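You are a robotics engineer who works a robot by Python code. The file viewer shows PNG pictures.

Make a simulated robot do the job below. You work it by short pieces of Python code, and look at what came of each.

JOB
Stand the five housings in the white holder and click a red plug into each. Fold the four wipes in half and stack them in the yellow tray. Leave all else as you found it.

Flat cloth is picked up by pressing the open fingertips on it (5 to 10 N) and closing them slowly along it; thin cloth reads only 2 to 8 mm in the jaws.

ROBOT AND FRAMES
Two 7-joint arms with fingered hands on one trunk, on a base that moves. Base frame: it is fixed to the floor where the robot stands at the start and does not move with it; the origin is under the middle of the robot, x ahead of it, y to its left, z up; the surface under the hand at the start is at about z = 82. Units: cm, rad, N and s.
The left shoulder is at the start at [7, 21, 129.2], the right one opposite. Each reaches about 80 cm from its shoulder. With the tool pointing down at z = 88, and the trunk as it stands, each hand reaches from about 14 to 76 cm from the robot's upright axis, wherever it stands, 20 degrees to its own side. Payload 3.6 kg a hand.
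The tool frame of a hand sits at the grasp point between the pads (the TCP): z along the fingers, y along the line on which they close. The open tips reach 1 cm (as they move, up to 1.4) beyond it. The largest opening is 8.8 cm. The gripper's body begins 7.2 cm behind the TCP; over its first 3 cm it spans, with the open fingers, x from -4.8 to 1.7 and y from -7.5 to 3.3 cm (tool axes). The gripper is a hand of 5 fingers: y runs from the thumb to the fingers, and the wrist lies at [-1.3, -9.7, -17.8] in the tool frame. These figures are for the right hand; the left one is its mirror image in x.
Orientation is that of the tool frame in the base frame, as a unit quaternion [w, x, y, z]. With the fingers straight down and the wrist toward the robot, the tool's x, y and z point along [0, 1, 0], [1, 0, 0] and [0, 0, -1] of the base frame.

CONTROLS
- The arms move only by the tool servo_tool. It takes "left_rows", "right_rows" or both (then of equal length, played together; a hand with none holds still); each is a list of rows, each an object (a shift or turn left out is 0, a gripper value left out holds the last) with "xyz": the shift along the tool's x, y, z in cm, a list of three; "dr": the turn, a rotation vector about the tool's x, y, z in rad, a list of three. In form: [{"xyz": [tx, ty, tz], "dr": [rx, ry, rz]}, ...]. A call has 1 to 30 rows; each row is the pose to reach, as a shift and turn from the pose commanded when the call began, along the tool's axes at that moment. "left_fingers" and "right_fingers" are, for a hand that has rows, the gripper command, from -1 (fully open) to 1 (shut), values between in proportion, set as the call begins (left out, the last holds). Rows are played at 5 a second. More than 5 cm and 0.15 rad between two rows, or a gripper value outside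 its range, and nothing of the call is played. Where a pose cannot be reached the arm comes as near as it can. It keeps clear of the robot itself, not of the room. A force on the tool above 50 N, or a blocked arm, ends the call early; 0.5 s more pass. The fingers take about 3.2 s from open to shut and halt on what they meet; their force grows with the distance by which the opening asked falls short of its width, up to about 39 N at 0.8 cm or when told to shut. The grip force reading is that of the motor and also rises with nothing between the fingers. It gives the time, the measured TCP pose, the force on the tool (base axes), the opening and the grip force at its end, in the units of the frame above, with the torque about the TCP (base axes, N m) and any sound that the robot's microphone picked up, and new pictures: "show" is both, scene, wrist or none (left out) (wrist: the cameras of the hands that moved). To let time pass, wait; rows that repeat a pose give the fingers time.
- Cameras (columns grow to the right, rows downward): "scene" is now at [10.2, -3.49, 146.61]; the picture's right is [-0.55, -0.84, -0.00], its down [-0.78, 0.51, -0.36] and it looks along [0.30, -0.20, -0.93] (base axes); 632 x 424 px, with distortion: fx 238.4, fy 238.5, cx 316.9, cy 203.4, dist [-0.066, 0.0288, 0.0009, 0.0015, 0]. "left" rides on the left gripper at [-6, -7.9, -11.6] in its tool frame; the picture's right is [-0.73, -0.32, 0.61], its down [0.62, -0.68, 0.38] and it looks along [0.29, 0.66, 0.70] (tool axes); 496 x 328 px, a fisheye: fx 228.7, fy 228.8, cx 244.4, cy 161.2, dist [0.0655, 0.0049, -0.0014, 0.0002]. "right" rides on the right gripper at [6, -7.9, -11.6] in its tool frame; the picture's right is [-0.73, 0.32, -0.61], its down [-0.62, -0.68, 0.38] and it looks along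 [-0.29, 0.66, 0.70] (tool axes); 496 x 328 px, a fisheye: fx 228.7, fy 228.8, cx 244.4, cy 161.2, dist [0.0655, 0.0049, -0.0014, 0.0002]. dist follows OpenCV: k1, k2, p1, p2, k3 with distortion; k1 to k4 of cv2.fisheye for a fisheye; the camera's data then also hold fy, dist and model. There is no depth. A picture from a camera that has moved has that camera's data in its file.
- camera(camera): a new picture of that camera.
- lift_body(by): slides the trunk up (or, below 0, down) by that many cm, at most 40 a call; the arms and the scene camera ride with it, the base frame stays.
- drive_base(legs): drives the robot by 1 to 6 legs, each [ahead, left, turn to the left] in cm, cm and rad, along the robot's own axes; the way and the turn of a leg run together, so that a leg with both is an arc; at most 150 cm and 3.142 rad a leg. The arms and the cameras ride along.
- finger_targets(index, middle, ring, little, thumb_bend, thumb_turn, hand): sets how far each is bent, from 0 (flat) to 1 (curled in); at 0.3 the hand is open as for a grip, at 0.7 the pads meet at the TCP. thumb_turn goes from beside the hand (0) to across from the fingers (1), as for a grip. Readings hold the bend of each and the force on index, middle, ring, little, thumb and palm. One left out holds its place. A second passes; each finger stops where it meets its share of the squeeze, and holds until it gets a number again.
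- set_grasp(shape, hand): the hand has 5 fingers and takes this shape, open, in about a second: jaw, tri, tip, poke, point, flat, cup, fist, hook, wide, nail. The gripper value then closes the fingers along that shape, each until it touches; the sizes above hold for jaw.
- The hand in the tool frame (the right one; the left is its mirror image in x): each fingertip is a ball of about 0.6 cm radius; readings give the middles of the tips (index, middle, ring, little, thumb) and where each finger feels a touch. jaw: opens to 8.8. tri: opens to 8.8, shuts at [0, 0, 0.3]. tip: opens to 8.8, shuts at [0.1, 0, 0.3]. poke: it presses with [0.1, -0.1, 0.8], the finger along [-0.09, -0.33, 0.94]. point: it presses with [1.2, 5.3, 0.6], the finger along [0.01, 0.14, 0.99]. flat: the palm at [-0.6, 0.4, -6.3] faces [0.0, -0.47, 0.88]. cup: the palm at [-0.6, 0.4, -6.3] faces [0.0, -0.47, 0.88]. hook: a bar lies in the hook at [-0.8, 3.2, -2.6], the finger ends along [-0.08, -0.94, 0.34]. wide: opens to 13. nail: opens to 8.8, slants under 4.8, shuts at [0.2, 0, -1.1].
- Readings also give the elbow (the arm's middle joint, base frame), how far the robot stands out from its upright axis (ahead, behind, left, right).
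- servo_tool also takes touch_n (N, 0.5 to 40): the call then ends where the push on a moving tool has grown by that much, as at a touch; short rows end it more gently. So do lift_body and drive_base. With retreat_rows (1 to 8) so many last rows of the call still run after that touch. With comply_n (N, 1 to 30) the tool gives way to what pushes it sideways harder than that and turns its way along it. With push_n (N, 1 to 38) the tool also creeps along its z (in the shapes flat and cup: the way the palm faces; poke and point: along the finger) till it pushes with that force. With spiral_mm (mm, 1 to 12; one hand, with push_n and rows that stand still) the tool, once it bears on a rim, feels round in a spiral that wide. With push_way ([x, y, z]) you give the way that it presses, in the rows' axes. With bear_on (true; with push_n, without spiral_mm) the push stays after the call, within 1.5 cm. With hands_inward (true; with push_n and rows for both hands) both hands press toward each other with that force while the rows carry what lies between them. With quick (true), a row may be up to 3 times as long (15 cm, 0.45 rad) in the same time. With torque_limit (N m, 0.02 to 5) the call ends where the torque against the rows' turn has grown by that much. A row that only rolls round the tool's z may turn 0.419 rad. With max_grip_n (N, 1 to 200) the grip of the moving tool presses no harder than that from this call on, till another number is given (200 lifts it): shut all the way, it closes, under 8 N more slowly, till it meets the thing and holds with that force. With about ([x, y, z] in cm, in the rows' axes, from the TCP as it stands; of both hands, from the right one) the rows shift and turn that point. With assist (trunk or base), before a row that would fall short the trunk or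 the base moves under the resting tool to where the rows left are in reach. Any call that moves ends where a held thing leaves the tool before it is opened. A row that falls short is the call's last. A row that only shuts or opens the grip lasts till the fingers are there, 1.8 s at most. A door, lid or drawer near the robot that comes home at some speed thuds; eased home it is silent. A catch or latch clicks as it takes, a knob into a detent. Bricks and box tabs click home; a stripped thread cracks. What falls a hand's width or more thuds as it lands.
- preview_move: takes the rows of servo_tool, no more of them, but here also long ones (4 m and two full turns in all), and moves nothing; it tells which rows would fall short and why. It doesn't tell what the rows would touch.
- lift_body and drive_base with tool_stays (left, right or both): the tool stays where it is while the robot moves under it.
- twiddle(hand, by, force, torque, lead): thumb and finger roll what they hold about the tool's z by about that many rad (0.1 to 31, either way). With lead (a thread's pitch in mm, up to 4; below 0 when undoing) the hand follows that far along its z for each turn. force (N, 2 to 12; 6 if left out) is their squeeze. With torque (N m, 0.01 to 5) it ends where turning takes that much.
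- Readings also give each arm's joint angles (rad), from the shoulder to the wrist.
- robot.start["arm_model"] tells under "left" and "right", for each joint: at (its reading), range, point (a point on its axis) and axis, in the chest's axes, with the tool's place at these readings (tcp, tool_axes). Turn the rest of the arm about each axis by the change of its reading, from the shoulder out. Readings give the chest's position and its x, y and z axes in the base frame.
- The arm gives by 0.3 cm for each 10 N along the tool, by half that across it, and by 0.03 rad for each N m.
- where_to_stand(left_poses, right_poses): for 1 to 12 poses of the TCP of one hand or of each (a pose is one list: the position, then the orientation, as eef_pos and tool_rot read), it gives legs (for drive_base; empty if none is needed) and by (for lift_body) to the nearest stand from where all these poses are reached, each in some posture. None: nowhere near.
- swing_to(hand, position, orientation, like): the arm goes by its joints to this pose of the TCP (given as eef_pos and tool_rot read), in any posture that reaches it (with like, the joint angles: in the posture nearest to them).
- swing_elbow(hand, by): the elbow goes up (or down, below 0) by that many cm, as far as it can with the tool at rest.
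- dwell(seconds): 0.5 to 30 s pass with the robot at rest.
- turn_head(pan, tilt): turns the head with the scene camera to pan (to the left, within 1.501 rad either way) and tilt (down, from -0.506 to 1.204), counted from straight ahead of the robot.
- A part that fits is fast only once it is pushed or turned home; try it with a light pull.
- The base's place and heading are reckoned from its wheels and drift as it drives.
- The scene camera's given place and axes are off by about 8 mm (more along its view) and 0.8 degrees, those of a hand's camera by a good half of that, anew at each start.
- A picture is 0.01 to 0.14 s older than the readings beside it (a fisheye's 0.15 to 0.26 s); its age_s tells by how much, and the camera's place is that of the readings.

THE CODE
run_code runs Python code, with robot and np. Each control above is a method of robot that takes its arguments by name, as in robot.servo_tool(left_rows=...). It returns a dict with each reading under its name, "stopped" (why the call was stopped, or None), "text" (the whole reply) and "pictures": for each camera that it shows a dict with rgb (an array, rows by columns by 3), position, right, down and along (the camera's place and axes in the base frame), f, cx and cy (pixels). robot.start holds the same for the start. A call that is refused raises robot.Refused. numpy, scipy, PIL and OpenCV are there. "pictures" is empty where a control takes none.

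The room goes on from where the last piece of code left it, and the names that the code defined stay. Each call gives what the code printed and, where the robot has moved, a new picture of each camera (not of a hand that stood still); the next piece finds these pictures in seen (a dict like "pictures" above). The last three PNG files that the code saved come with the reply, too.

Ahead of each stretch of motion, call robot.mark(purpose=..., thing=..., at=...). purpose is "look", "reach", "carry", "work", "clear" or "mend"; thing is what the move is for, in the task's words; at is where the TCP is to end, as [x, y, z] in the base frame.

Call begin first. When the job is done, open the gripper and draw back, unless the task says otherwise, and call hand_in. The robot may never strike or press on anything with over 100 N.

Request:
begin()

```text
The code runs in /workdir/runs/start0.
clock: 0.0
left_eef_pos: [56.04, -9.6, 114.12]
left_tool_rot: [-0.001, 0.708, 0.707, 0.0]
left_contact_force: [0.0, 0.0, 0.0]
left_wrist_torque: [0.0, 0.0, 0.0]
left_gripper_width: 8.77
left_grasp_force: 0.0
left_shape: jaw
left_bend: [0.3, 0.3, 0.3, 0.3, 0.3, 0.97]
left_finger forces: [0.0, 0.1, 0.1, 0.0, 0.1, 0.1]
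left_fingertips: [[-0.51, 4.85, 0.17], [0.97, 5.01, 0.35], [2.29, 4.94, 0.06], [3.67, 4.8, -1.61], [-0.01, -4.9, 0.06]]
left_joint angles: [1.922, 0.007, -1.922, 1.433, -1.834, 1.194, -1.613]
left_elbow: [36.2, 18.5, 138.8]
right_eef_pos: [28.33, -42.25, 101.83]
right_tool_rot: [-0.001, 0.707, 0.707, 0.0]
right_contact_force: [0.0, 0.0, 0.0]
right_wrist_torque: [0.0, 0.0, 0.0]
right_gripper_width: 8.77
right_grasp_force: 0.0
right_shape: jaw
right_bend: [0.3, 0.3, 0.3, 0.3, 0.3, 0.97]
right_finger forces: [0.0, 0.0, 0.0, 0.0, 0.0, 0.1]
right_fingertips: [[0.49, 4.83, 0.19], [-0.94, 4.99, 0.36], [-2.37, 4.97, -0.06], [-3.64, 4.75, -1.62], [0.05, -5.03, 0.13]]
right_joint angles: [-0.789, 0.576, 0.923, 2.412, 1.052, -1.293, -0.042]
right_elbow: [-9.1, -39.7, 110.7]
trunk travel left (down, up): [-82.7, 11.3]
robot x, y, heading: [-0.42, -0.06, -0.001]
stands out: [62.0, 27.0, 27.0, 49.0]
chest position: [0.22, -0.21, 129.15]
chest axes: [[1.0, 0.0, -0.0017], [0.0, 1.0, 0.0016], [0.0017, -0.0016, 1.0]]
head pan, tilt: [-0.583, 1.206]
at 0 s; pictures: scene, right, left
```

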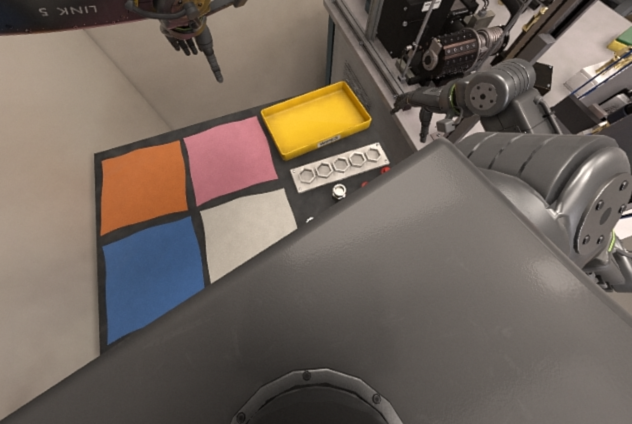

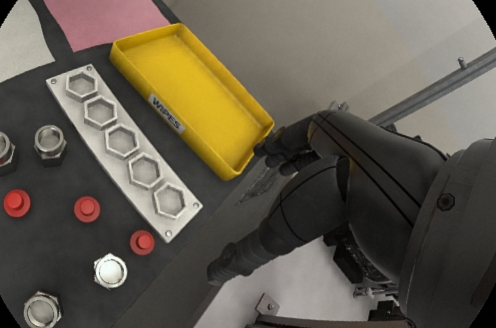

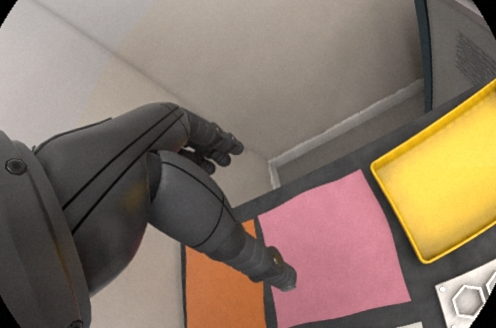

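```python
import numpy as np, cv2, json
from PIL import Image
from scipy.spatial.transform import Rotation as Rot
print(robot.start.keys())
P=robot.start['pictures']
for k,v in P.items():
    print(k,{a:(b if a!='rgb' else b.shape) for a,b in v.items()})
print(json.dumps(robot.start['arm_model'],default=str))
import os; print(os.getcwd(), os.listdir('.'))
```

```text
dict_keys(['stopped', 'text', 'clock', 'left_eef_pos', 'left_tool_rot', 'left_contact_force', 'left_wrist_torque', 'left_gripper_width', 'left_grasp_force', 'left_shape', 'left_bend', 'left_finger forces', 'left_fingertips', 'left_joint angles', 'left_elbow', 'right_eef_pos', 'right_tool_rot', 'right_contact_force', 'right_wrist_torque', 'right_gripper_width', 'right_grasp_force', 'right_shape', 'right_bend', 'right_finger forces', 'right_fingertips', 'right_joint angles', 'right_elbow', 'trunk travel left (down, up)', 'robot x, y, heading', 'stands out', 'chest position', 'chest axes', 'head pan, tilt', 'pictures', 'arm_model'])
scene {'position': array([ 10.2 ,  -3.49, 146.61]), 'right': array([-5.501e-01, -8.351e-01, -4.000e-04]), 'down': array([-0.7806,  0.5143, -0.3553]), 'along': array([ 0.2969, -0.1951, -0.9348]), 'f': 238.4, 'cx': 316.9, 'cy': 203.4, 'fy': 238.5, 'dist': array([-0.066 ,  0.0288,  0.0009,  0.0015,  0.    ]), 'model': 'radial', 'age_s': 0.029, 'rgb': (424, 632, 3)}
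right {'position': array([ 20.39, -36.28, 113.48]), 'right': array([ 0.3241, -0.7275,  0.6047]), 'down': array([-0.6813, -0.623 , -0.3844]), 'along': array([ 0.6564, -0.2875, -0.6976]), 'f': 228.7, 'cx': 244.4, 'cy': 161.2, 'fy': 228.8, 'dist': array([ 0.0655,  0.0049, -0.0014,  0.0002]), 'model': 'fisheye', 'age_s': 0.211, 'rgb': (328, 496, 3)}
left {'position': array([ 48.16, -15.62, 125.78]), 'right': array([-0.3241, -0.724 , -0.6089]), 'down': array([-0.6809,  0.6254, -0.3812]), 'along': array([ 0.6568,  0.2911, -0.6957]), 'f': 228.7, 'cx': 244.4, 'cy': 161.2, 'fy': 228.8, 'dist': array([ 0.0655,  0.0049, -0.0014,  0.0002]), 'model': 'fisheye', 'age_s': 0.17, 'rgb': (328, 496, 3)}
{"left": {"at": [1.92196, 0.00698, -1.92161, 1.43361, -1.83469, 1.19433, -1.61268], "range": [[-1.15192, 2.96706], [-0.40143, 2.56563], [-2.56563, 2.56563], [0.03491, 2.51327], [-2.86234, 2.86234], [-1.41372, 1.41372], [-3.00197, 3.00197]], "point": [[6.78, 14.44, 0.0], [6.78, 21.23, -0.01], [15.42, 21.3, 3.17], [35.93, 18.73, 9.66], [40.93, 10.46, 8.28], [45.93, -7.95, 2.97], [49.24, -7.96, -1.42]], "axis": [[0.0, -1.0, 0.0016], [-0.3455, 0.0015, 0.9384], [-0.9384, -0.0075, -0.3455], [0.3223, 0.3423, -0.8826], [-0.252, 0.9297, 0.2686], [0.7968, 0.0419, 0.6028], [-0.6033, 0.0016, 0.7975]], "slides": [false, false, false, false, false, false, false], "tcp": [55.65, -9.24, -14.8], "tool_axes": [[0.0009, 1.0, -0.0013], [1.0, -0.0009, 0.0019], [0.0019, -0.0013, -1.0]]}, "right": {"at": [-0.78854, 0.57613, 0.9238, 2.4117, 1.05278, -1.29399, -0.04224], "range": [[-1.15192, 2.96706], [-0.40143, 2.56563], [-2.56563, 2.56563], [0.03491, 2.51327], [-2.86234, 2.86234], [-1.41372, 1.41372], [-3.00197, 3.00197]], "point": [[6.78, -14.03, 0.05], [6.78, -20.82, 0.06], [1.31, -25.85, -5.38], [-9.3, -39.51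, -18.43], [-0.18, -42.39, -16.46], [18.27, -43.18, -9.3], [21.58, -43.18, -13.69]], "axis": [[0.0, -1.0, 0.0016], [-0.7061, 0.0011, 0.7081], [-0.5938, -0.5457, -0.5913], [-0.331, -0.5042, 0.7977], [0.9315, -0.0396, 0.3615], [-0.033, -0.9992, -0.0244], [0.6029, -0.0004, -0.7978]], "slides": [false, false, false, false, false, false, false], "tcp": [27.98, -41.93, -27.07], "tool_axes": [[-0.0007, 1.0, -0.0011], [1.0, 0.0007, 0.0014], [0.0014, -0.0011, -1.0]]}}
/workdir/runs/start0 ['now.json', '.link', '.new', '.mark', '.shown', 'printed.txt', 'pics']
at 0 s; pictures: none, as the robot has not moved
```

```python
def proj(c,X):
    X=np.atleast_2d(np.array(X,float))-c['position']
    x=X@c['right']; y=X@c['down']; z=X@c['along']
    d=c['dist']
    if c['model']=='fisheye':
        r=np.hypot(x,y); th=np.arctan2(r,z)
        td=th*(1+d[0]*th**2+d[1]*th**4+d[2]*th**6+d[3]*th**8)
        u=td*x/np.maximum(r,1e-9); v=td*y/np.maximum(r,1e-9)
    else:
        z=np.maximum(z,1e-3)
        a=x/z;b=y/z;r2=a*a+b*b
        k=1+d[0]*r2+d[1]*r2**2+d[4]*r2**3
        u=a*k+2*d[2]*a*b+d[3]*(r2+2*a*a); v=b*k+d[2]*(r2+2*b*b)+2*d[3]*a*b
    return np.stack([c['cx']+c['f']*u,c['cy']+c['fy']*v],-1)
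def ray(c,uv):
    uv=np.atleast_2d(np.array(uv,float))
    u=(uv[:,0]-c['cx'])/c['f']; v=(uv[:,1]-c['cy'])/c['fy']; d=c['dist']
    if c['model']=='fisheye':
        td=np.hypot(u,v); th=td.copy()
        for i in range(30):
            th=td/(1+d[0]*th**2+d[1]*th**4+d[2]*th**6+d[3]*th**8)
        x=np.sin(th)*u/np.maximum(td,1e-9); y=np.sin(th)*v/np.maximum(td,1e-9); z=np.cos(th)
    else:
        a=u.copy();b=v.copy()
        for i in range(40):
            r2=a*a+b*b;k=1+d[0]*r2+d[1]*r2**2+d[4]*r2**3
            a=(u-(2*d[2]*a*b+d[3]*(r2+2*a*a)))/k; b=(v-(d[2]*(r2+2*b*b)+2*d[3]*a*b))/k
        x,y,z=a,b,np.ones_like(a)
    D=np.outer(x,c['right'])+np.outer(y,c['down'])+np.outer(z,c['along'])
    return D/np.linalg.norm(D,axis=1)[:,None]
def onz(c,uv,z):
    D=ray(c,uv); t=(z-c['position'][2])/D[:,2]
    return np.squeeze(c['position']+D*t[:,None])
def tri(obs):
    A=np.zeros((3,3));b=np.zeros(3)
    for c,uv in obs:
        d=ray(c,uv)[0];M=np.eye(3)-np.outer(d,d);A+=M;b+=M@c['position']
    X=np.linalg.solve(A,b)
    return X,[np.round(proj(c,X)[0]-np.array(uv),1) for c,uv in obs]
def top(c,z,xr,yr,s=12,name=None,grid=5):
    # picture up = +x, picture right = -y
    xs=np.arange(xr[1],xr[0],-1/s); ys=np.arange(yr[1],yr[0],-1/s)
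    Y,X=np.meshgrid(ys,xs)
    uv=proj(c,np.stack([X.ravel(),Y.ravel(),np.full(X.size,z)],1)).astype(np.float32)
    im=cv2.remap(np.ascontiguousarray(c['rgb']),uv[:,0].reshape(X.shape),uv[:,1].reshape(X.shape),cv2.INTER_CUBIC)
    if grid:
        ov=im.copy()
        for x in np.arange(np.ceil(xr[0]/grid)*grid,xr[1],grid):
            r=int(round((xr[1]-x)*s)); cv2.line(ov,(0,r),(im.shape[1],r),(0,255,255),1)
        for y in np.arange(np.ceil(yr[0]/grid)*grid,yr[1],grid):
            q=int(round((yr[1]-y)*s)); cv2.line(ov,(q,0),(q,im.shape[0]),(0,255,255),1)
        im=cv2.addWeighted(im,0.75,ov,0.25,0)
        for x in np.arange(np.ceil(xr[0]/grid)*grid,xr[1],grid):
            r=int(round((xr[1]-x)*s)); cv2.putText(im,'%g'%x,(2,r-2),0,0.4,(0,255,0),1)
        for y in np.arange(np.ceil(yr[0]/grid)*grid,yr[1],grid):
            q=int(round((yr[1]-y)*s)); cv2.putText(im,'%g'%y,(q+2,12),0,0.4,(0,255,0),1)
    if name: Image.fromarray(im).save(name)
    return im
def zoom(c,box=None,k=3,name=None,pts=None,gain=1.0):
    im=np.ascontiguousarray(c['rgb'])
    if box is None: box=(0,0,im.shape[1],im.shape[0])
    box=[int(b) for b in box]; box[0]=max(0,box[0]);box[1]=max(0,box[1])
    im=im[box[1]:box[3],box[0]:box[2]]
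    if gain!=1: im=(255*(im/255.)**(1/gain)).astype(np.uint8)
    im=cv2.resize(im,None,fx=k,fy=k,interpolation=cv2.INTER_CUBIC)
    st=10 if k>=6 else (20 if k>=3 else 50)
    for u in range(int(np.ceil(box[0]/st)*st),box[2],st):
        q=int((u-box[0]+.5)*k); cv2.line(im,(q,0),(q,6),(0,255,0),1); cv2.putText(im,str(u),(q-10,17),0,0.35,(0,255,0),1)
    for v in range(int(np.ceil(box[1]/st)*st),box[3],st):
        q=int((v-box[1]+.5)*k); cv2.line(im,(0,q),(6,q),(0,255,0),1); cv2.putText(im,str(v),(8,q+4),0,0.35,(0,255,0),1)
    if pts is not None:
        for p in np.atleast_2d(pts):
            cv2.circle(im,(int(round((p[0]-box[0]+.5)*k-.5)),int(round((p[1]-box[1]+.5)*k-.5))),1,(0,255,255),-1)
    if name: Image.fromarray(im).save(name)
    return im
P0=robot.start['pictures']
top(P0['scene'],82,(10,65),(-50,35),12,'a.png')
top(P0['right'],82,(10,65),(-50,0),16,'b.png')
zoom(P0['right'],(0,40,260,328),4,'c.png')
```

```text
at 0 s; pictures: a.png, b.png, c.png
```

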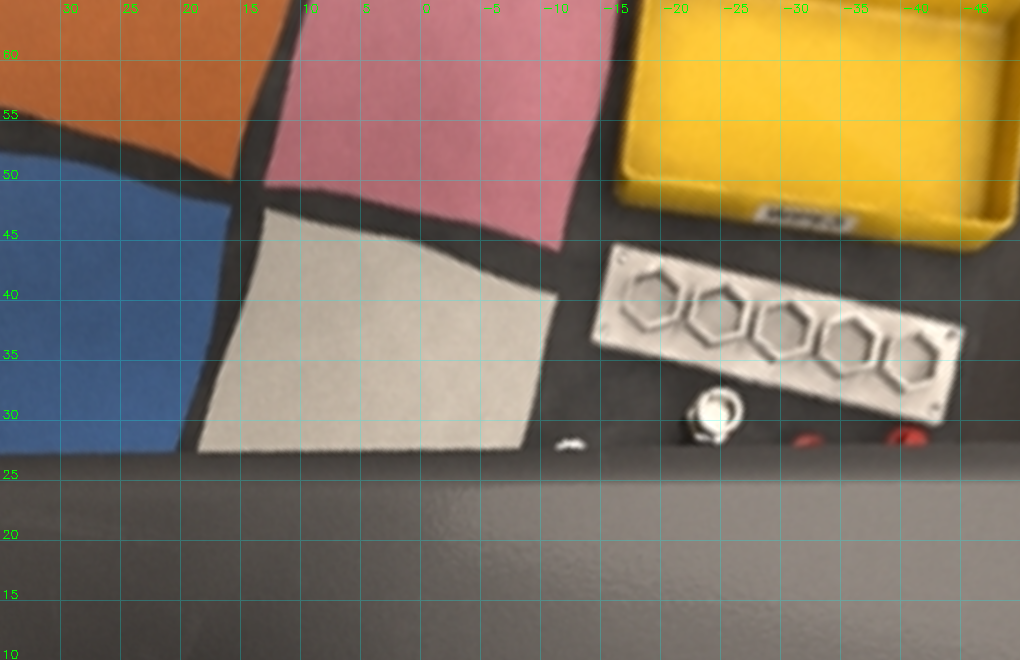

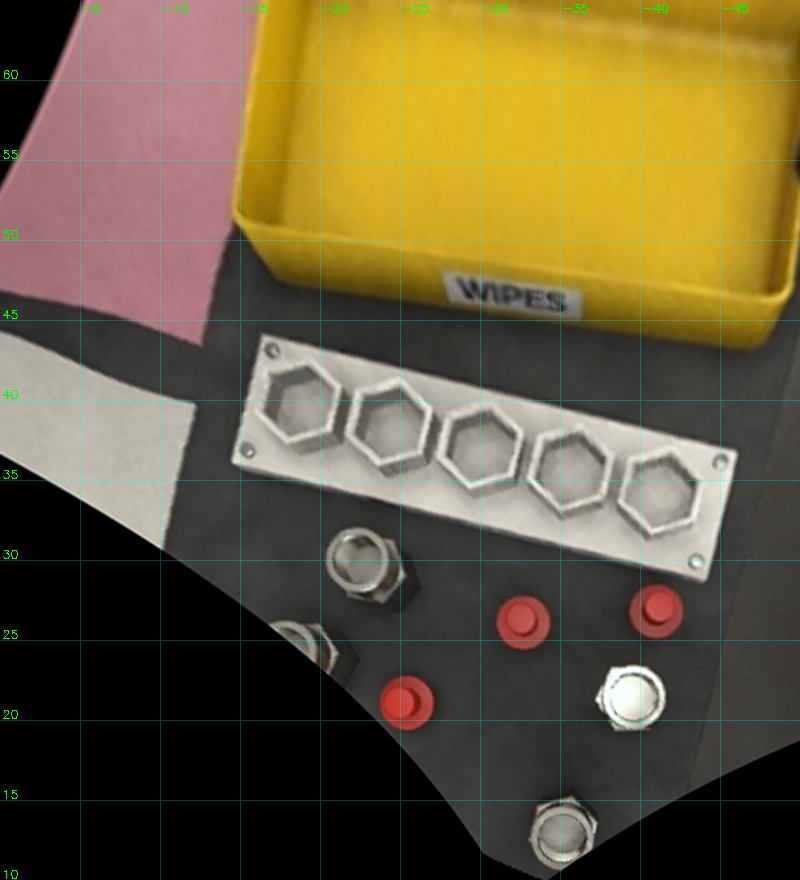

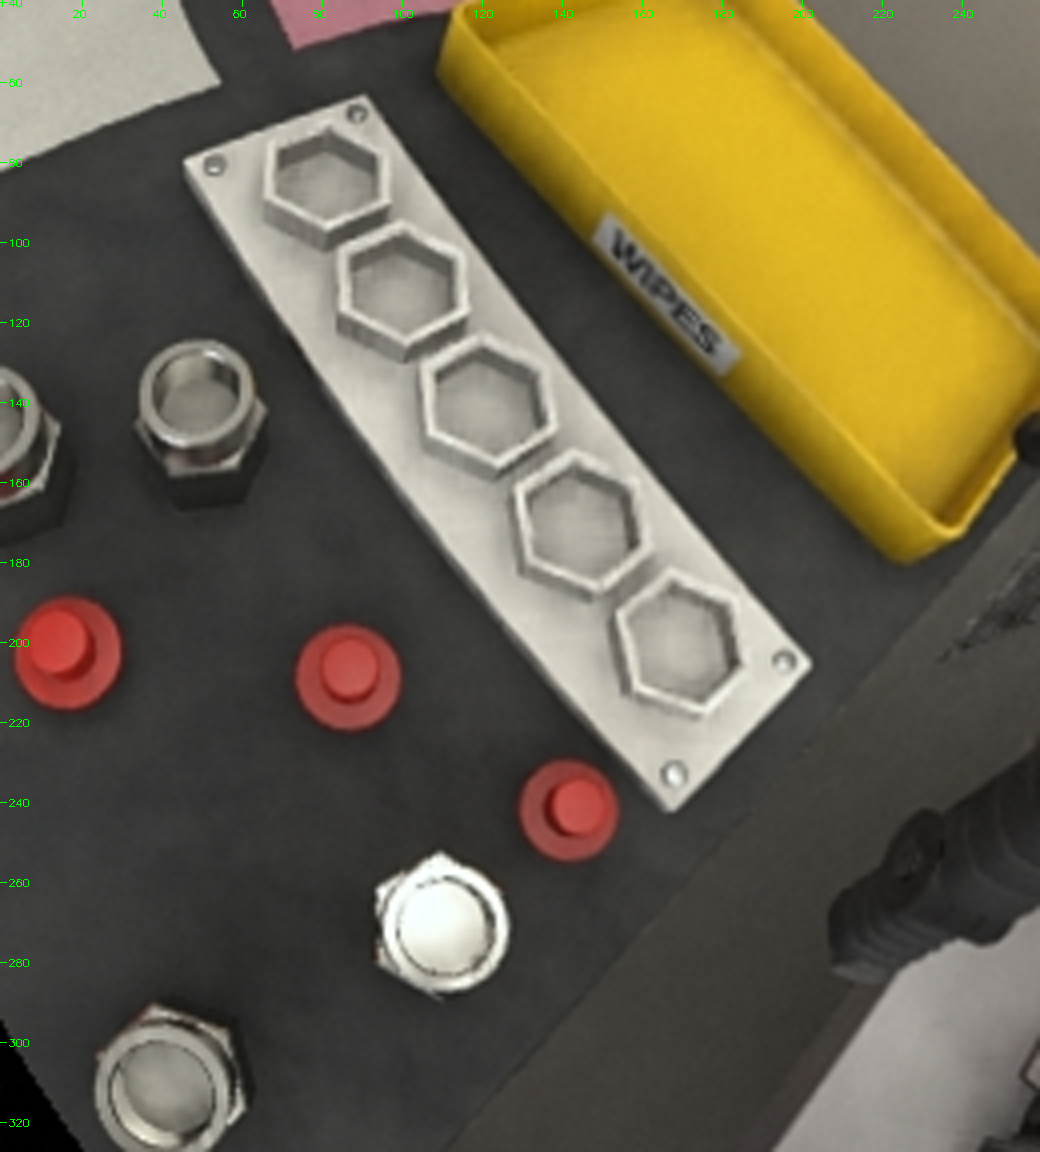

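```python
top(P0['scene'],82,(20,90),(-60,55),9,'a.png')
zoom(P0['scene'],None,2,'b.png')
zoom(P0['right'],None,2,'c.png',gain=1.5)
```

```text
at 0 s; pictures: a.png, b.png, c.png
```

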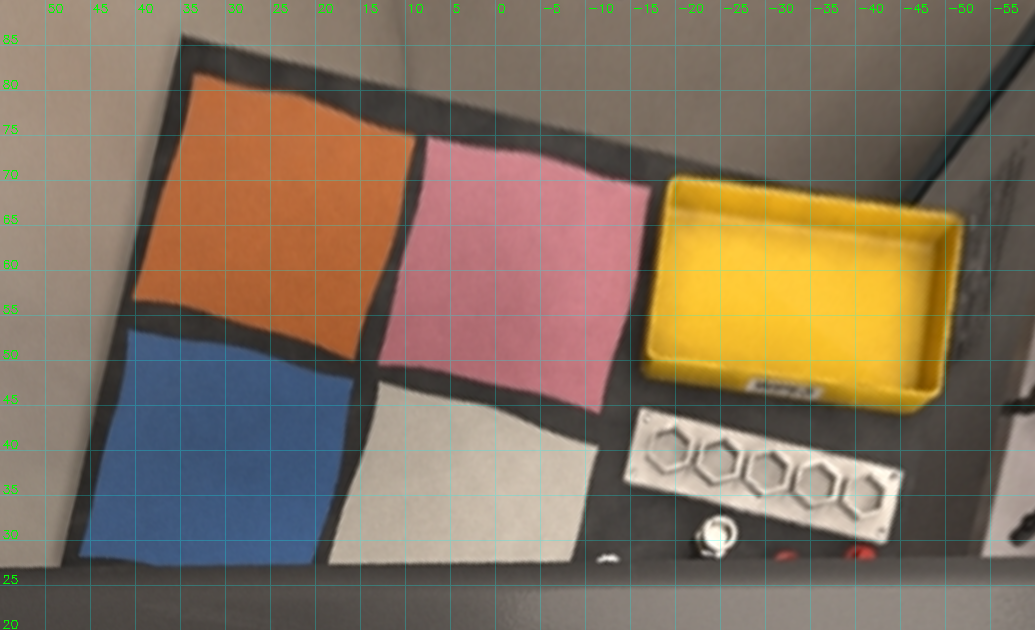

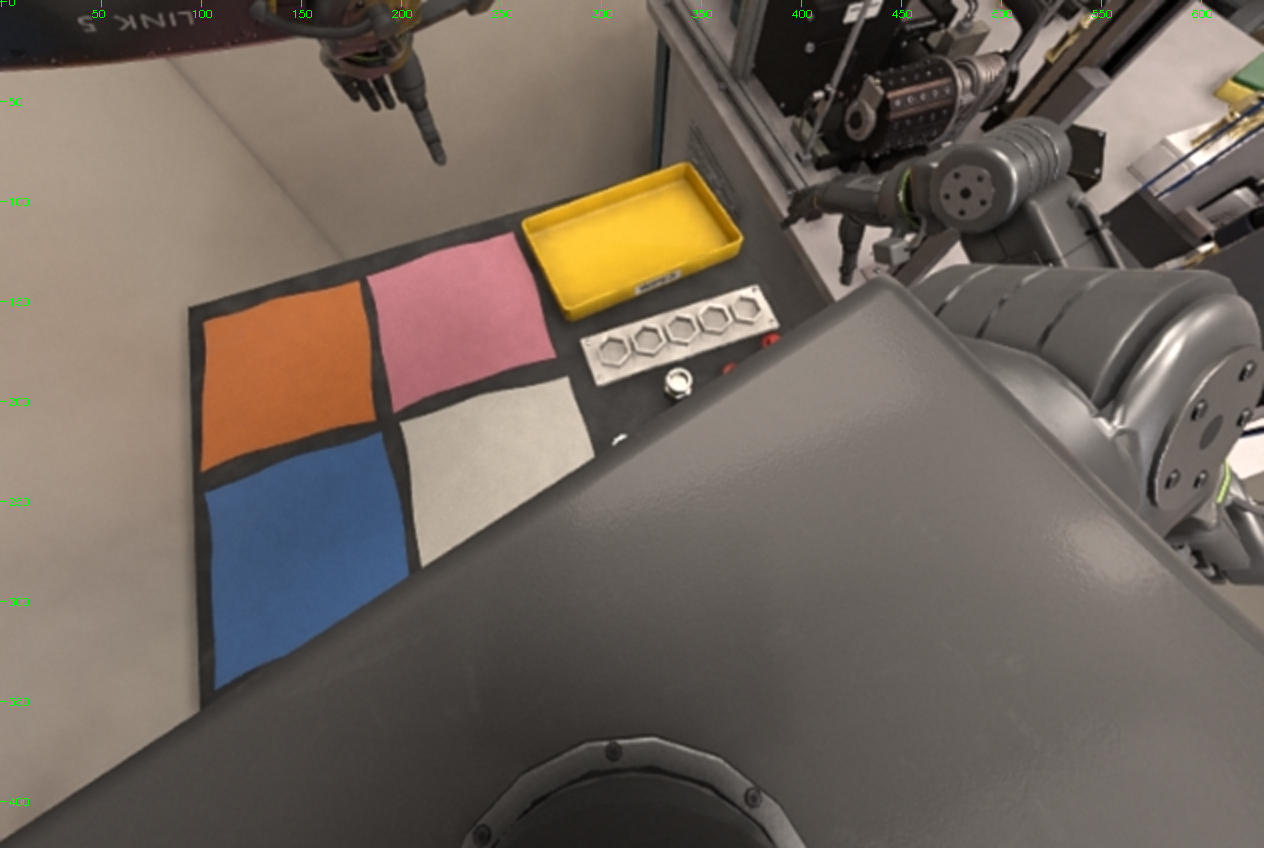

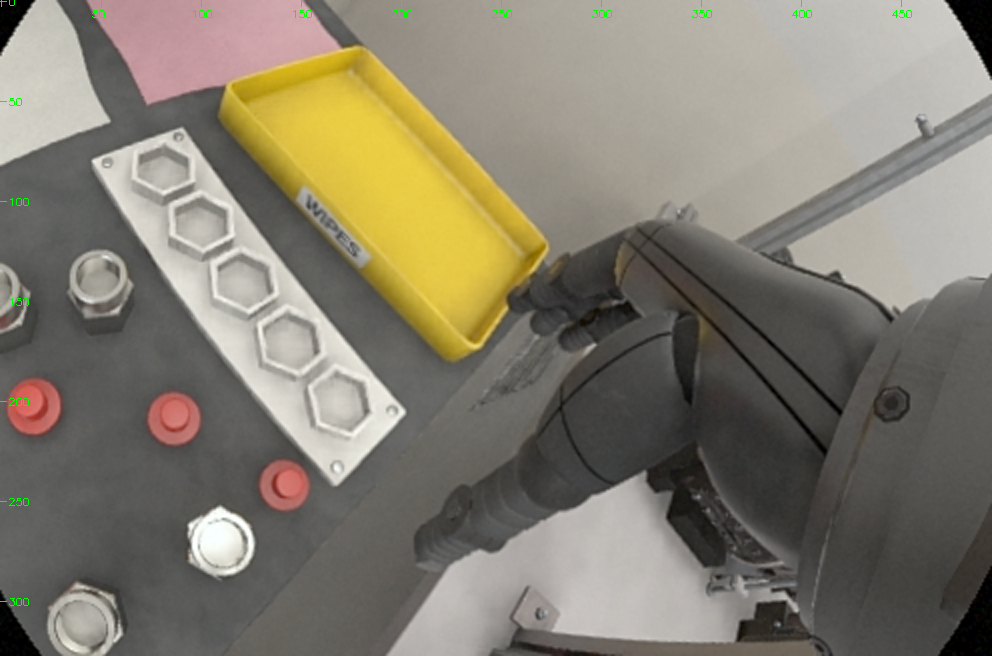

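```python
robot.mark(purpose="look",thing="room beside the right arm",at=[28.3,-42.2,101.8])
r=robot.turn_head(pan=-1.5,tilt=0.75)
S1=r['pictures']['scene']
print(r['text'])
zoom(S1,None,2,'a.png',gain=1.3)
```

```text
clock: 1.6
left_eef_pos: [56.0, -9.61, 114.13]
left_tool_rot: [-0.002, 0.707, 0.707, 0.0]
left_contact_force: [0.0, -0.1, 0.1]
left_wrist_torque: [0.01, 0.02, 0.01]
left_gripper_width: 8.77
left_grasp_force: 0.2
left_shape: jaw
left_bend: [0.3, 0.3, 0.3, 0.3, 0.3, 0.97]
left_finger forces: [0.0, 0.0, 0.0, 0.1, 0.1, 0.0]
left_fingertips: [[-0.51, 4.85, 0.17], [0.97, 5.01, 0.35], [2.29, 4.94, 0.06], [3.67, 4.8, -1.61], [-0.01, -4.9, 0.06]]
left_joint angles: [1.922, 0.007, -1.922, 1.433, -1.833, 1.196, -1.614]
left_elbow: [36.2, 18.5, 138.8]
right_eef_pos: [28.35, -42.28, 101.84]
right_tool_rot: [-0.002, 0.707, 0.707, 0.0]
right_contact_force: [0.1, 0.0, -0.1]
right_wrist_torque: [0.01, 0.0, 0.0]
right_gripper_width: 8.77
right_grasp_force: 0.0
right_shape: jaw
right_bend: [0.3, 0.3, 0.3, 0.3, 0.3, 0.97]
right_finger forces: [0.0, 0.1, 0.0, 0.1, 0.0, 0.1]
right_fingertips: [[0.49, 4.83, 0.19], [-0.94, 4.99, 0.36], [-2.37, 4.97, -0.06], [-3.64, 4.75, -1.62], [0.05, -5.03, 0.13]]
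right_joint angles: [-0.787, 0.578, 0.923, 2.41, 1.054, -1.295, -0.042]
right_elbow: [-9.1, -39.7, 110.7]
trunk travel left (down, up): [-82.7, 11.3]
robot x, y, heading: [-0.42, -0.06, -0.001]
stands out: [62.0, 27.0, 27.0, 49.0]
chest position: [0.22, -0.21, 129.15]
chest axes: [[1.0, 0.0, -0.0017], [0.0, 1.0, 0.0016], [0.0017, -0.0016, 1.0]]
head pan, tilt: [-1.499, 0.749]
at 2 s; pictures: scene, a.png
```

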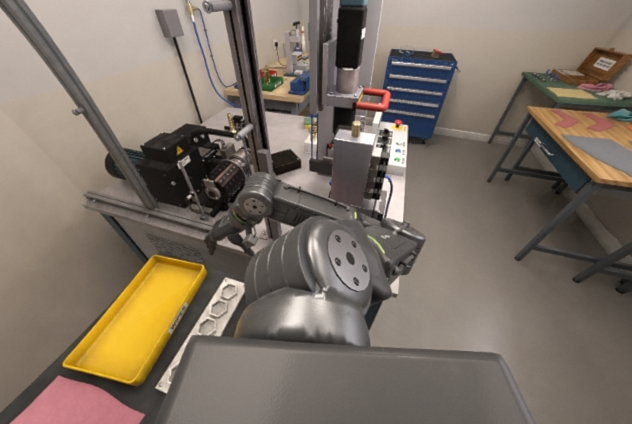

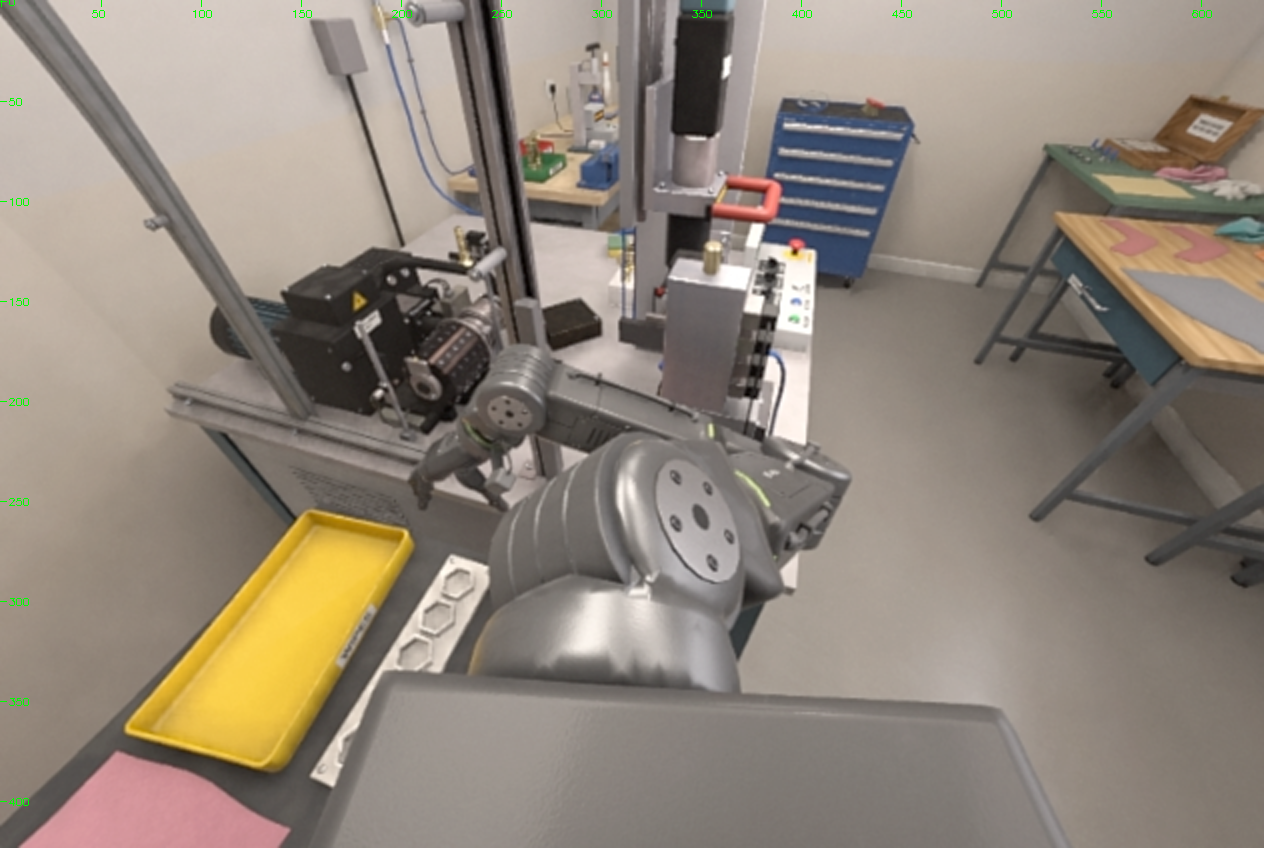

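```python
s0=P0['scene'];r0=P0['right'];l0=P0['left']
def plane(c,a,b):
    n=np.cross(ray(c,a)[0],ray(c,b)[0]);n/=np.linalg.norm(n);return n,n@c['position']
n1,d1=plane(s0,(335,31),(415,150)); n2,d2=plane(r0,(194,328),(222,284))
for x in (0,20,40,60,80):
    print(x,np.linalg.solve(np.array([n1[1:],n2[1:]]),[d1-n1[0]*x,d2-n2[0]*x]))
print(tri([(s0,(325,8)),(S1,(84,200))]))
# holder corners / cloth corners
print(tri([(s0,(290.5,169)),(r0,(90.5,63.3))]))
print(tri([(s0,(378.5,142.5)),(r0,(202,205)),(S1,(226,278))]))
print(tri([(s0,(277.5,178)),(r0,(73,51.5)),(l0,(411,300))]))
print(tri([(s0,(257,116.5)),(l0,(361,170)),(S1,(60,376))]))
for z in (80,85,90): print(z,onz(S1,[(400,240),(408,128),(330,205),(380,210)],z))
```

```text
0 [-54.09083255  73.16940304]
20 [-57.62888173  73.67383046]
40 [-61.16693092  74.17825788]
60 [-64.70498011  74.6826853 ]
80 [-68.2430293   75.18711272]
(array([ 98.41382914, -66.14532166,  89.60672071]), [array([ 1.8, -7.2]), array([2.5, 5.9])])
(array([ 44.38858118, -16.34284462,  81.97251917]), [array([0.2, 0.8]), array([ 1.2, -0.8])])
(array([ 38.33750482, -46.74811423,  79.50227723]), [array([-0.1,  0.3]), array([ 0.9, -0.9]), array([0.4, 0. ])])
(array([ 43.22564913, -12.38672423,  82.54705899]), [array([3.8, 0.1]), array([-1. , -1.9]), array([-5.3, -0.9])])
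(array([ 66.43831153, -17.58713418,  83.99201805]), [array([ 2.2, -0.3]), array([-5.9,  3.1]), array([ 2.1, -3.1])])
80 [[ -21.12372333  -66.58105343   80.        ]
 [ -44.06752548 -162.32704881   80.        ]
 [   5.53870171  -83.64311101   80.        ]
 [ -15.53461316  -82.13892038   80.        ]]
85 [[ -19.19593596  -62.49337663   85.        ]
 [ -40.50299948 -151.40915405   85.        ]
 [   5.5644756   -78.33828072   85.        ]
 [ -14.00553532  -76.94139431   85.        ]]
90 [[ -17.26814859  -58.40569982   90.        ]
 [ -36.93847348 -140.49125928   90.        ]
 [   5.59024948  -73.03345043   90.        ]
 [ -12.47645748  -71.74386825   90.        ]]
at 2 s; pictures: none, as the robot has not moved
```

```python
robot.mark(purpose="look",thing="housings and plugs near the table's front edge",at=[9.4,-42.2,101.8])
r=robot.turn_head(pan=-0.35,tilt=1.05)
S2=r['pictures']['scene']
r=robot.drive_base(legs=[[-19,0,0]])
S3=r['pictures']['scene']
print(r['text'])
top(S3,82,(0,50),(-50,10),16,'a.png')
```

```text
clock: 5.8
left_eef_pos: [36.97, -9.66, 114.02]
left_tool_rot: [-0.003, 0.706, 0.708, 0.0]
left_contact_force: [-0.9, 0.2, 0.7]
left_wrist_torque: [-0.01, -0.04, -0.01]
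left_gripper_width: 8.77
left_grasp_force: 0.0
left_shape: jaw
left_bend: [0.3, 0.3, 0.3, 0.3, 0.3, 0.97]
left_finger forces: [0.1, 0.0, 0.0, 0.1, 0.0, 0.0]
left_fingertips: [[-0.51, 4.85, 0.17], [0.97, 5.01, 0.35], [2.29, 4.94, 0.06], [3.67, 4.8, -1.61], [-0.01, -4.9, 0.06]]
left_joint angles: [1.922, 0.005, -1.922, 1.431, -1.833, 1.196, -1.614]
left_elbow: [16.9, 18.4, 138.7]
right_eef_pos: [9.34, -42.37, 101.8]
right_tool_rot: [-0.002, 0.706, 0.708, 0.0]
right_contact_force: [-0.1, -0.3, -0.2]
right_wrist_torque: [0.06, -0.02, 0.01]
right_gripper_width: 8.77
right_grasp_force: 0.1
right_shape: jaw
right_bend: [0.3, 0.3, 0.3, 0.3, 0.3, 0.97]
right_finger forces: [0.0, 0.1, 0.0, 0.0, 0.1, 0.0]
right_fingertips: [[0.49, 4.83, 0.19], [-0.94, 4.99, 0.36], [-2.37, 4.97, -0.06], [-3.64, 4.75, -1.62], [0.05, -5.03, 0.13]]
right_joint angles: [-0.787, 0.578, 0.923, 2.41, 1.054, -1.295, -0.042]
right_elbow: [-28.2, -39.9, 110.7]
trunk travel left (down, up): [-82.7, 11.3]
robot x, y, heading: [-19.16, -0.53, 0.002]
stands out: [63.0, 27.0, 27.0, 49.0]
chest position: [-18.86, -0.35, 129.15]
chest axes: [[1.0, 0.002, -0.0027], [-0.002, 1.0, 0.0017], [0.0027, -0.0017, 1.0]]
head pan, tilt: [-0.353, 1.051]
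at 6 s; pictures: scene, right, left, a.png
```

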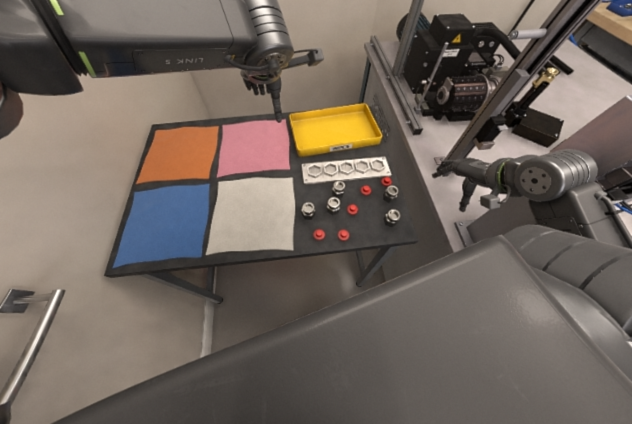

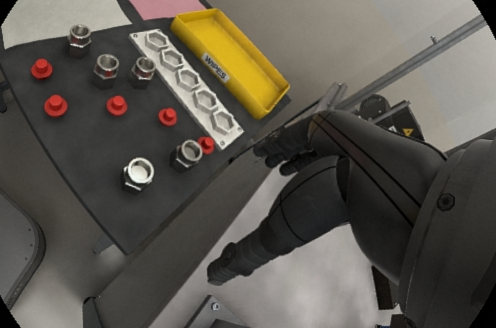

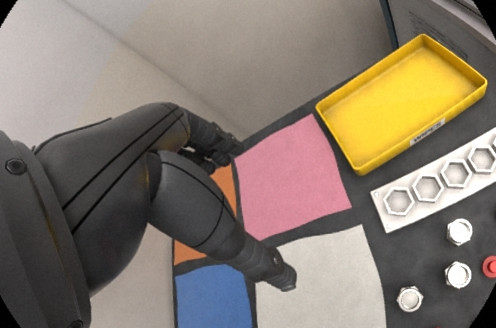

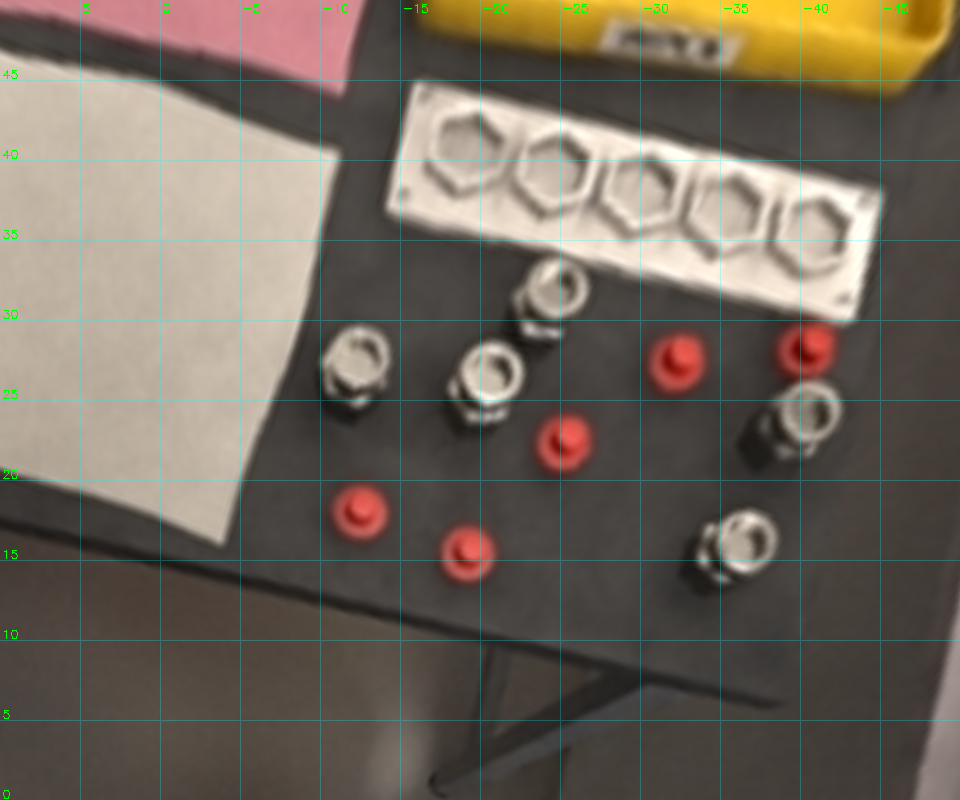

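```python
R3=seen['right'];L3=seen['left']
zoom(R3,(20,10,140,130),9,'a.png',gain=1.4)
zoom(R3,(110,20,250,200),6,'b.png',gain=1.4)
zoom(L3,(365,120,496,328),5,'c.png',gain=1.0)
```

```text
at 6 s; pictures: a.png, b.png, c.png
```

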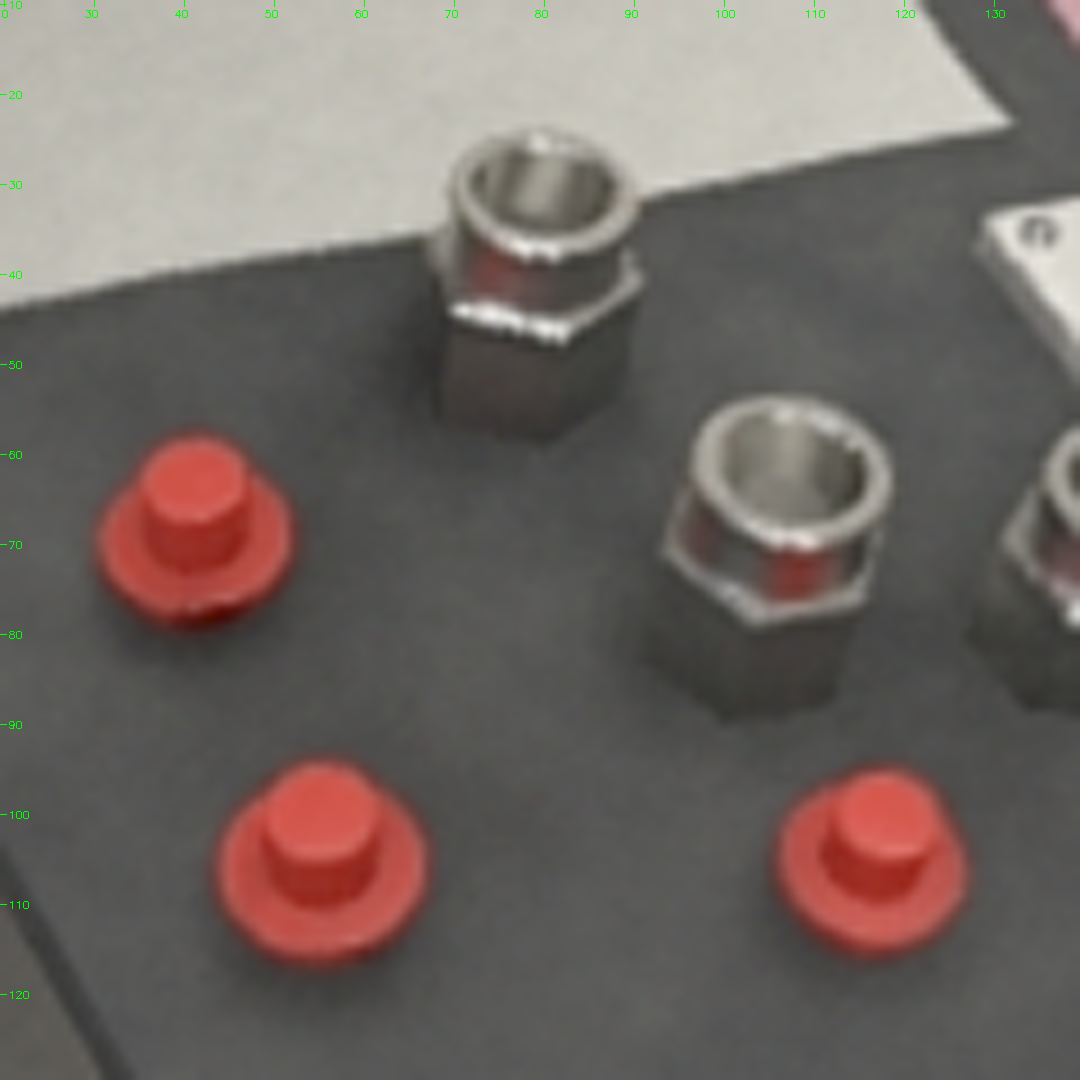

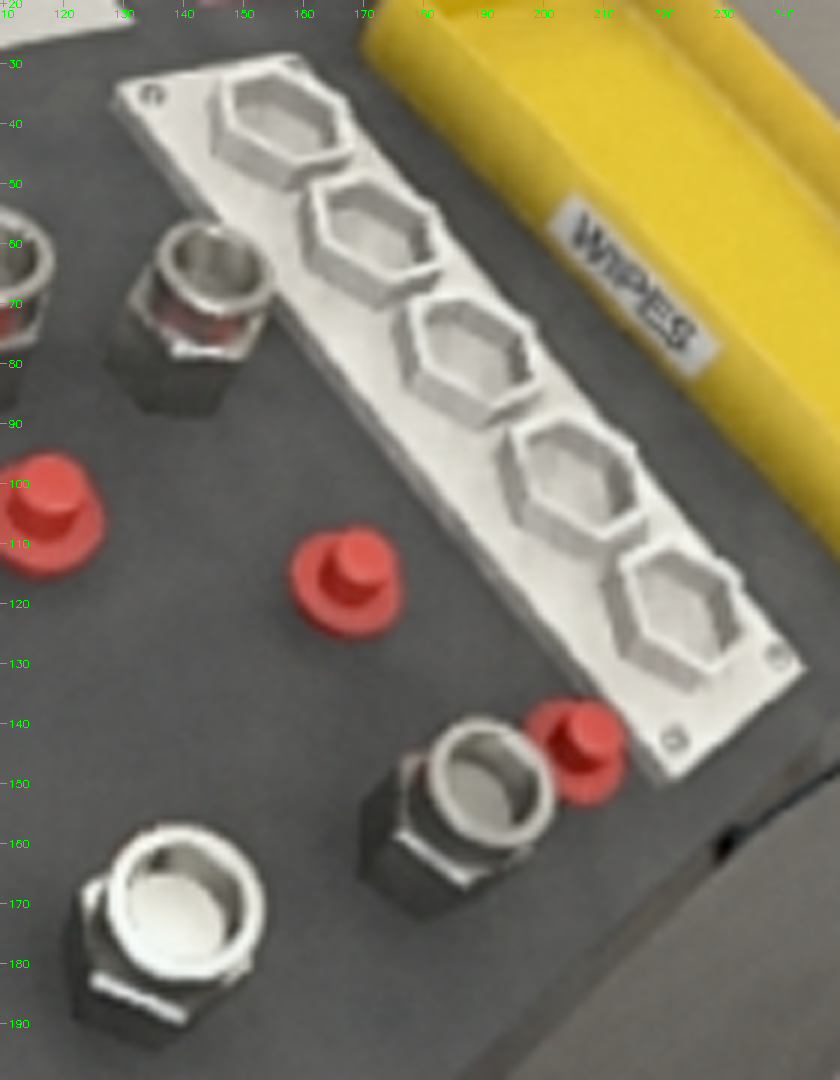

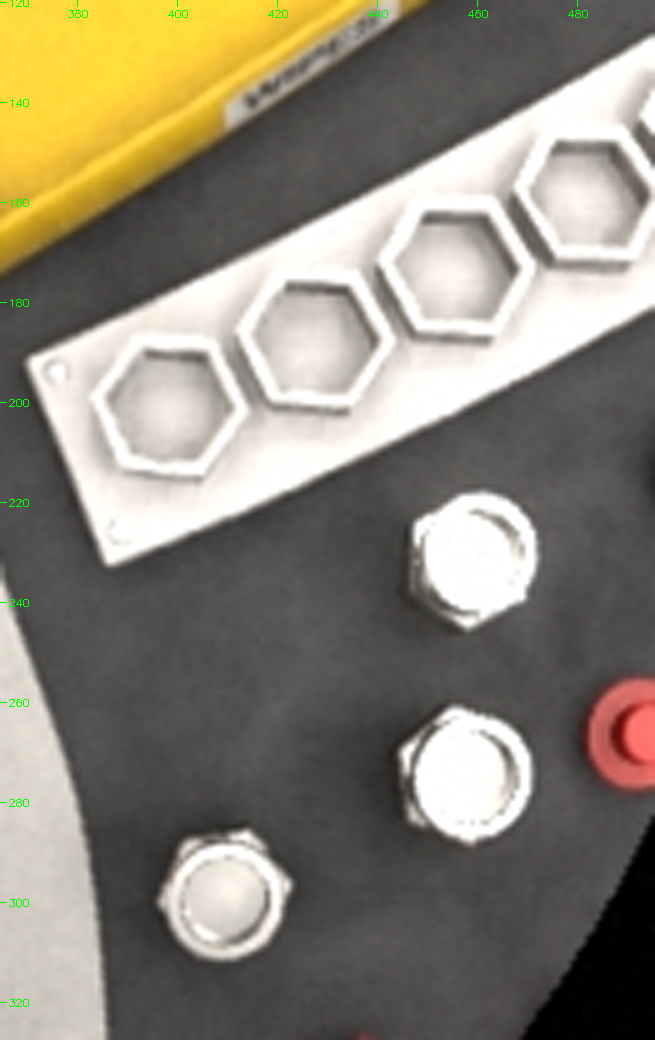

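```python
from scipy.optimize import least_squares
zoom(S3,(290,145,410,250),9,'a.png')
zoom(S2,(270,130,420,260),7,'b.png')
def Rq(q): return Rot.from_quat([q[1],q[2],q[3],q[0]]).as_matrix()
st=robot.start
Rt=Rq(st['right_tool_rot']); pt=np.array(st['right_eef_pos'])
tips=np.array(st['right_fingertips'])@Rt.T+pt
pts=[]
for t in tips:
    d=t-r0['position']; d/=np.linalg.norm(d); a=np.cross(d,[0,0,1]);a/=np.linalg.norm(a);b=np.cross(d,a)
    pts+= [t+0.6*(np.cos(u)*a+np.sin(u)*b) for u in np.linspace(0,6.28,24)]
zoom(r0,(180,90,340,300),5,'c.png',pts=proj(r0,pts),gain=1.8)
```

```text
at 6 s; pictures: a.png, b.png, c.png
```

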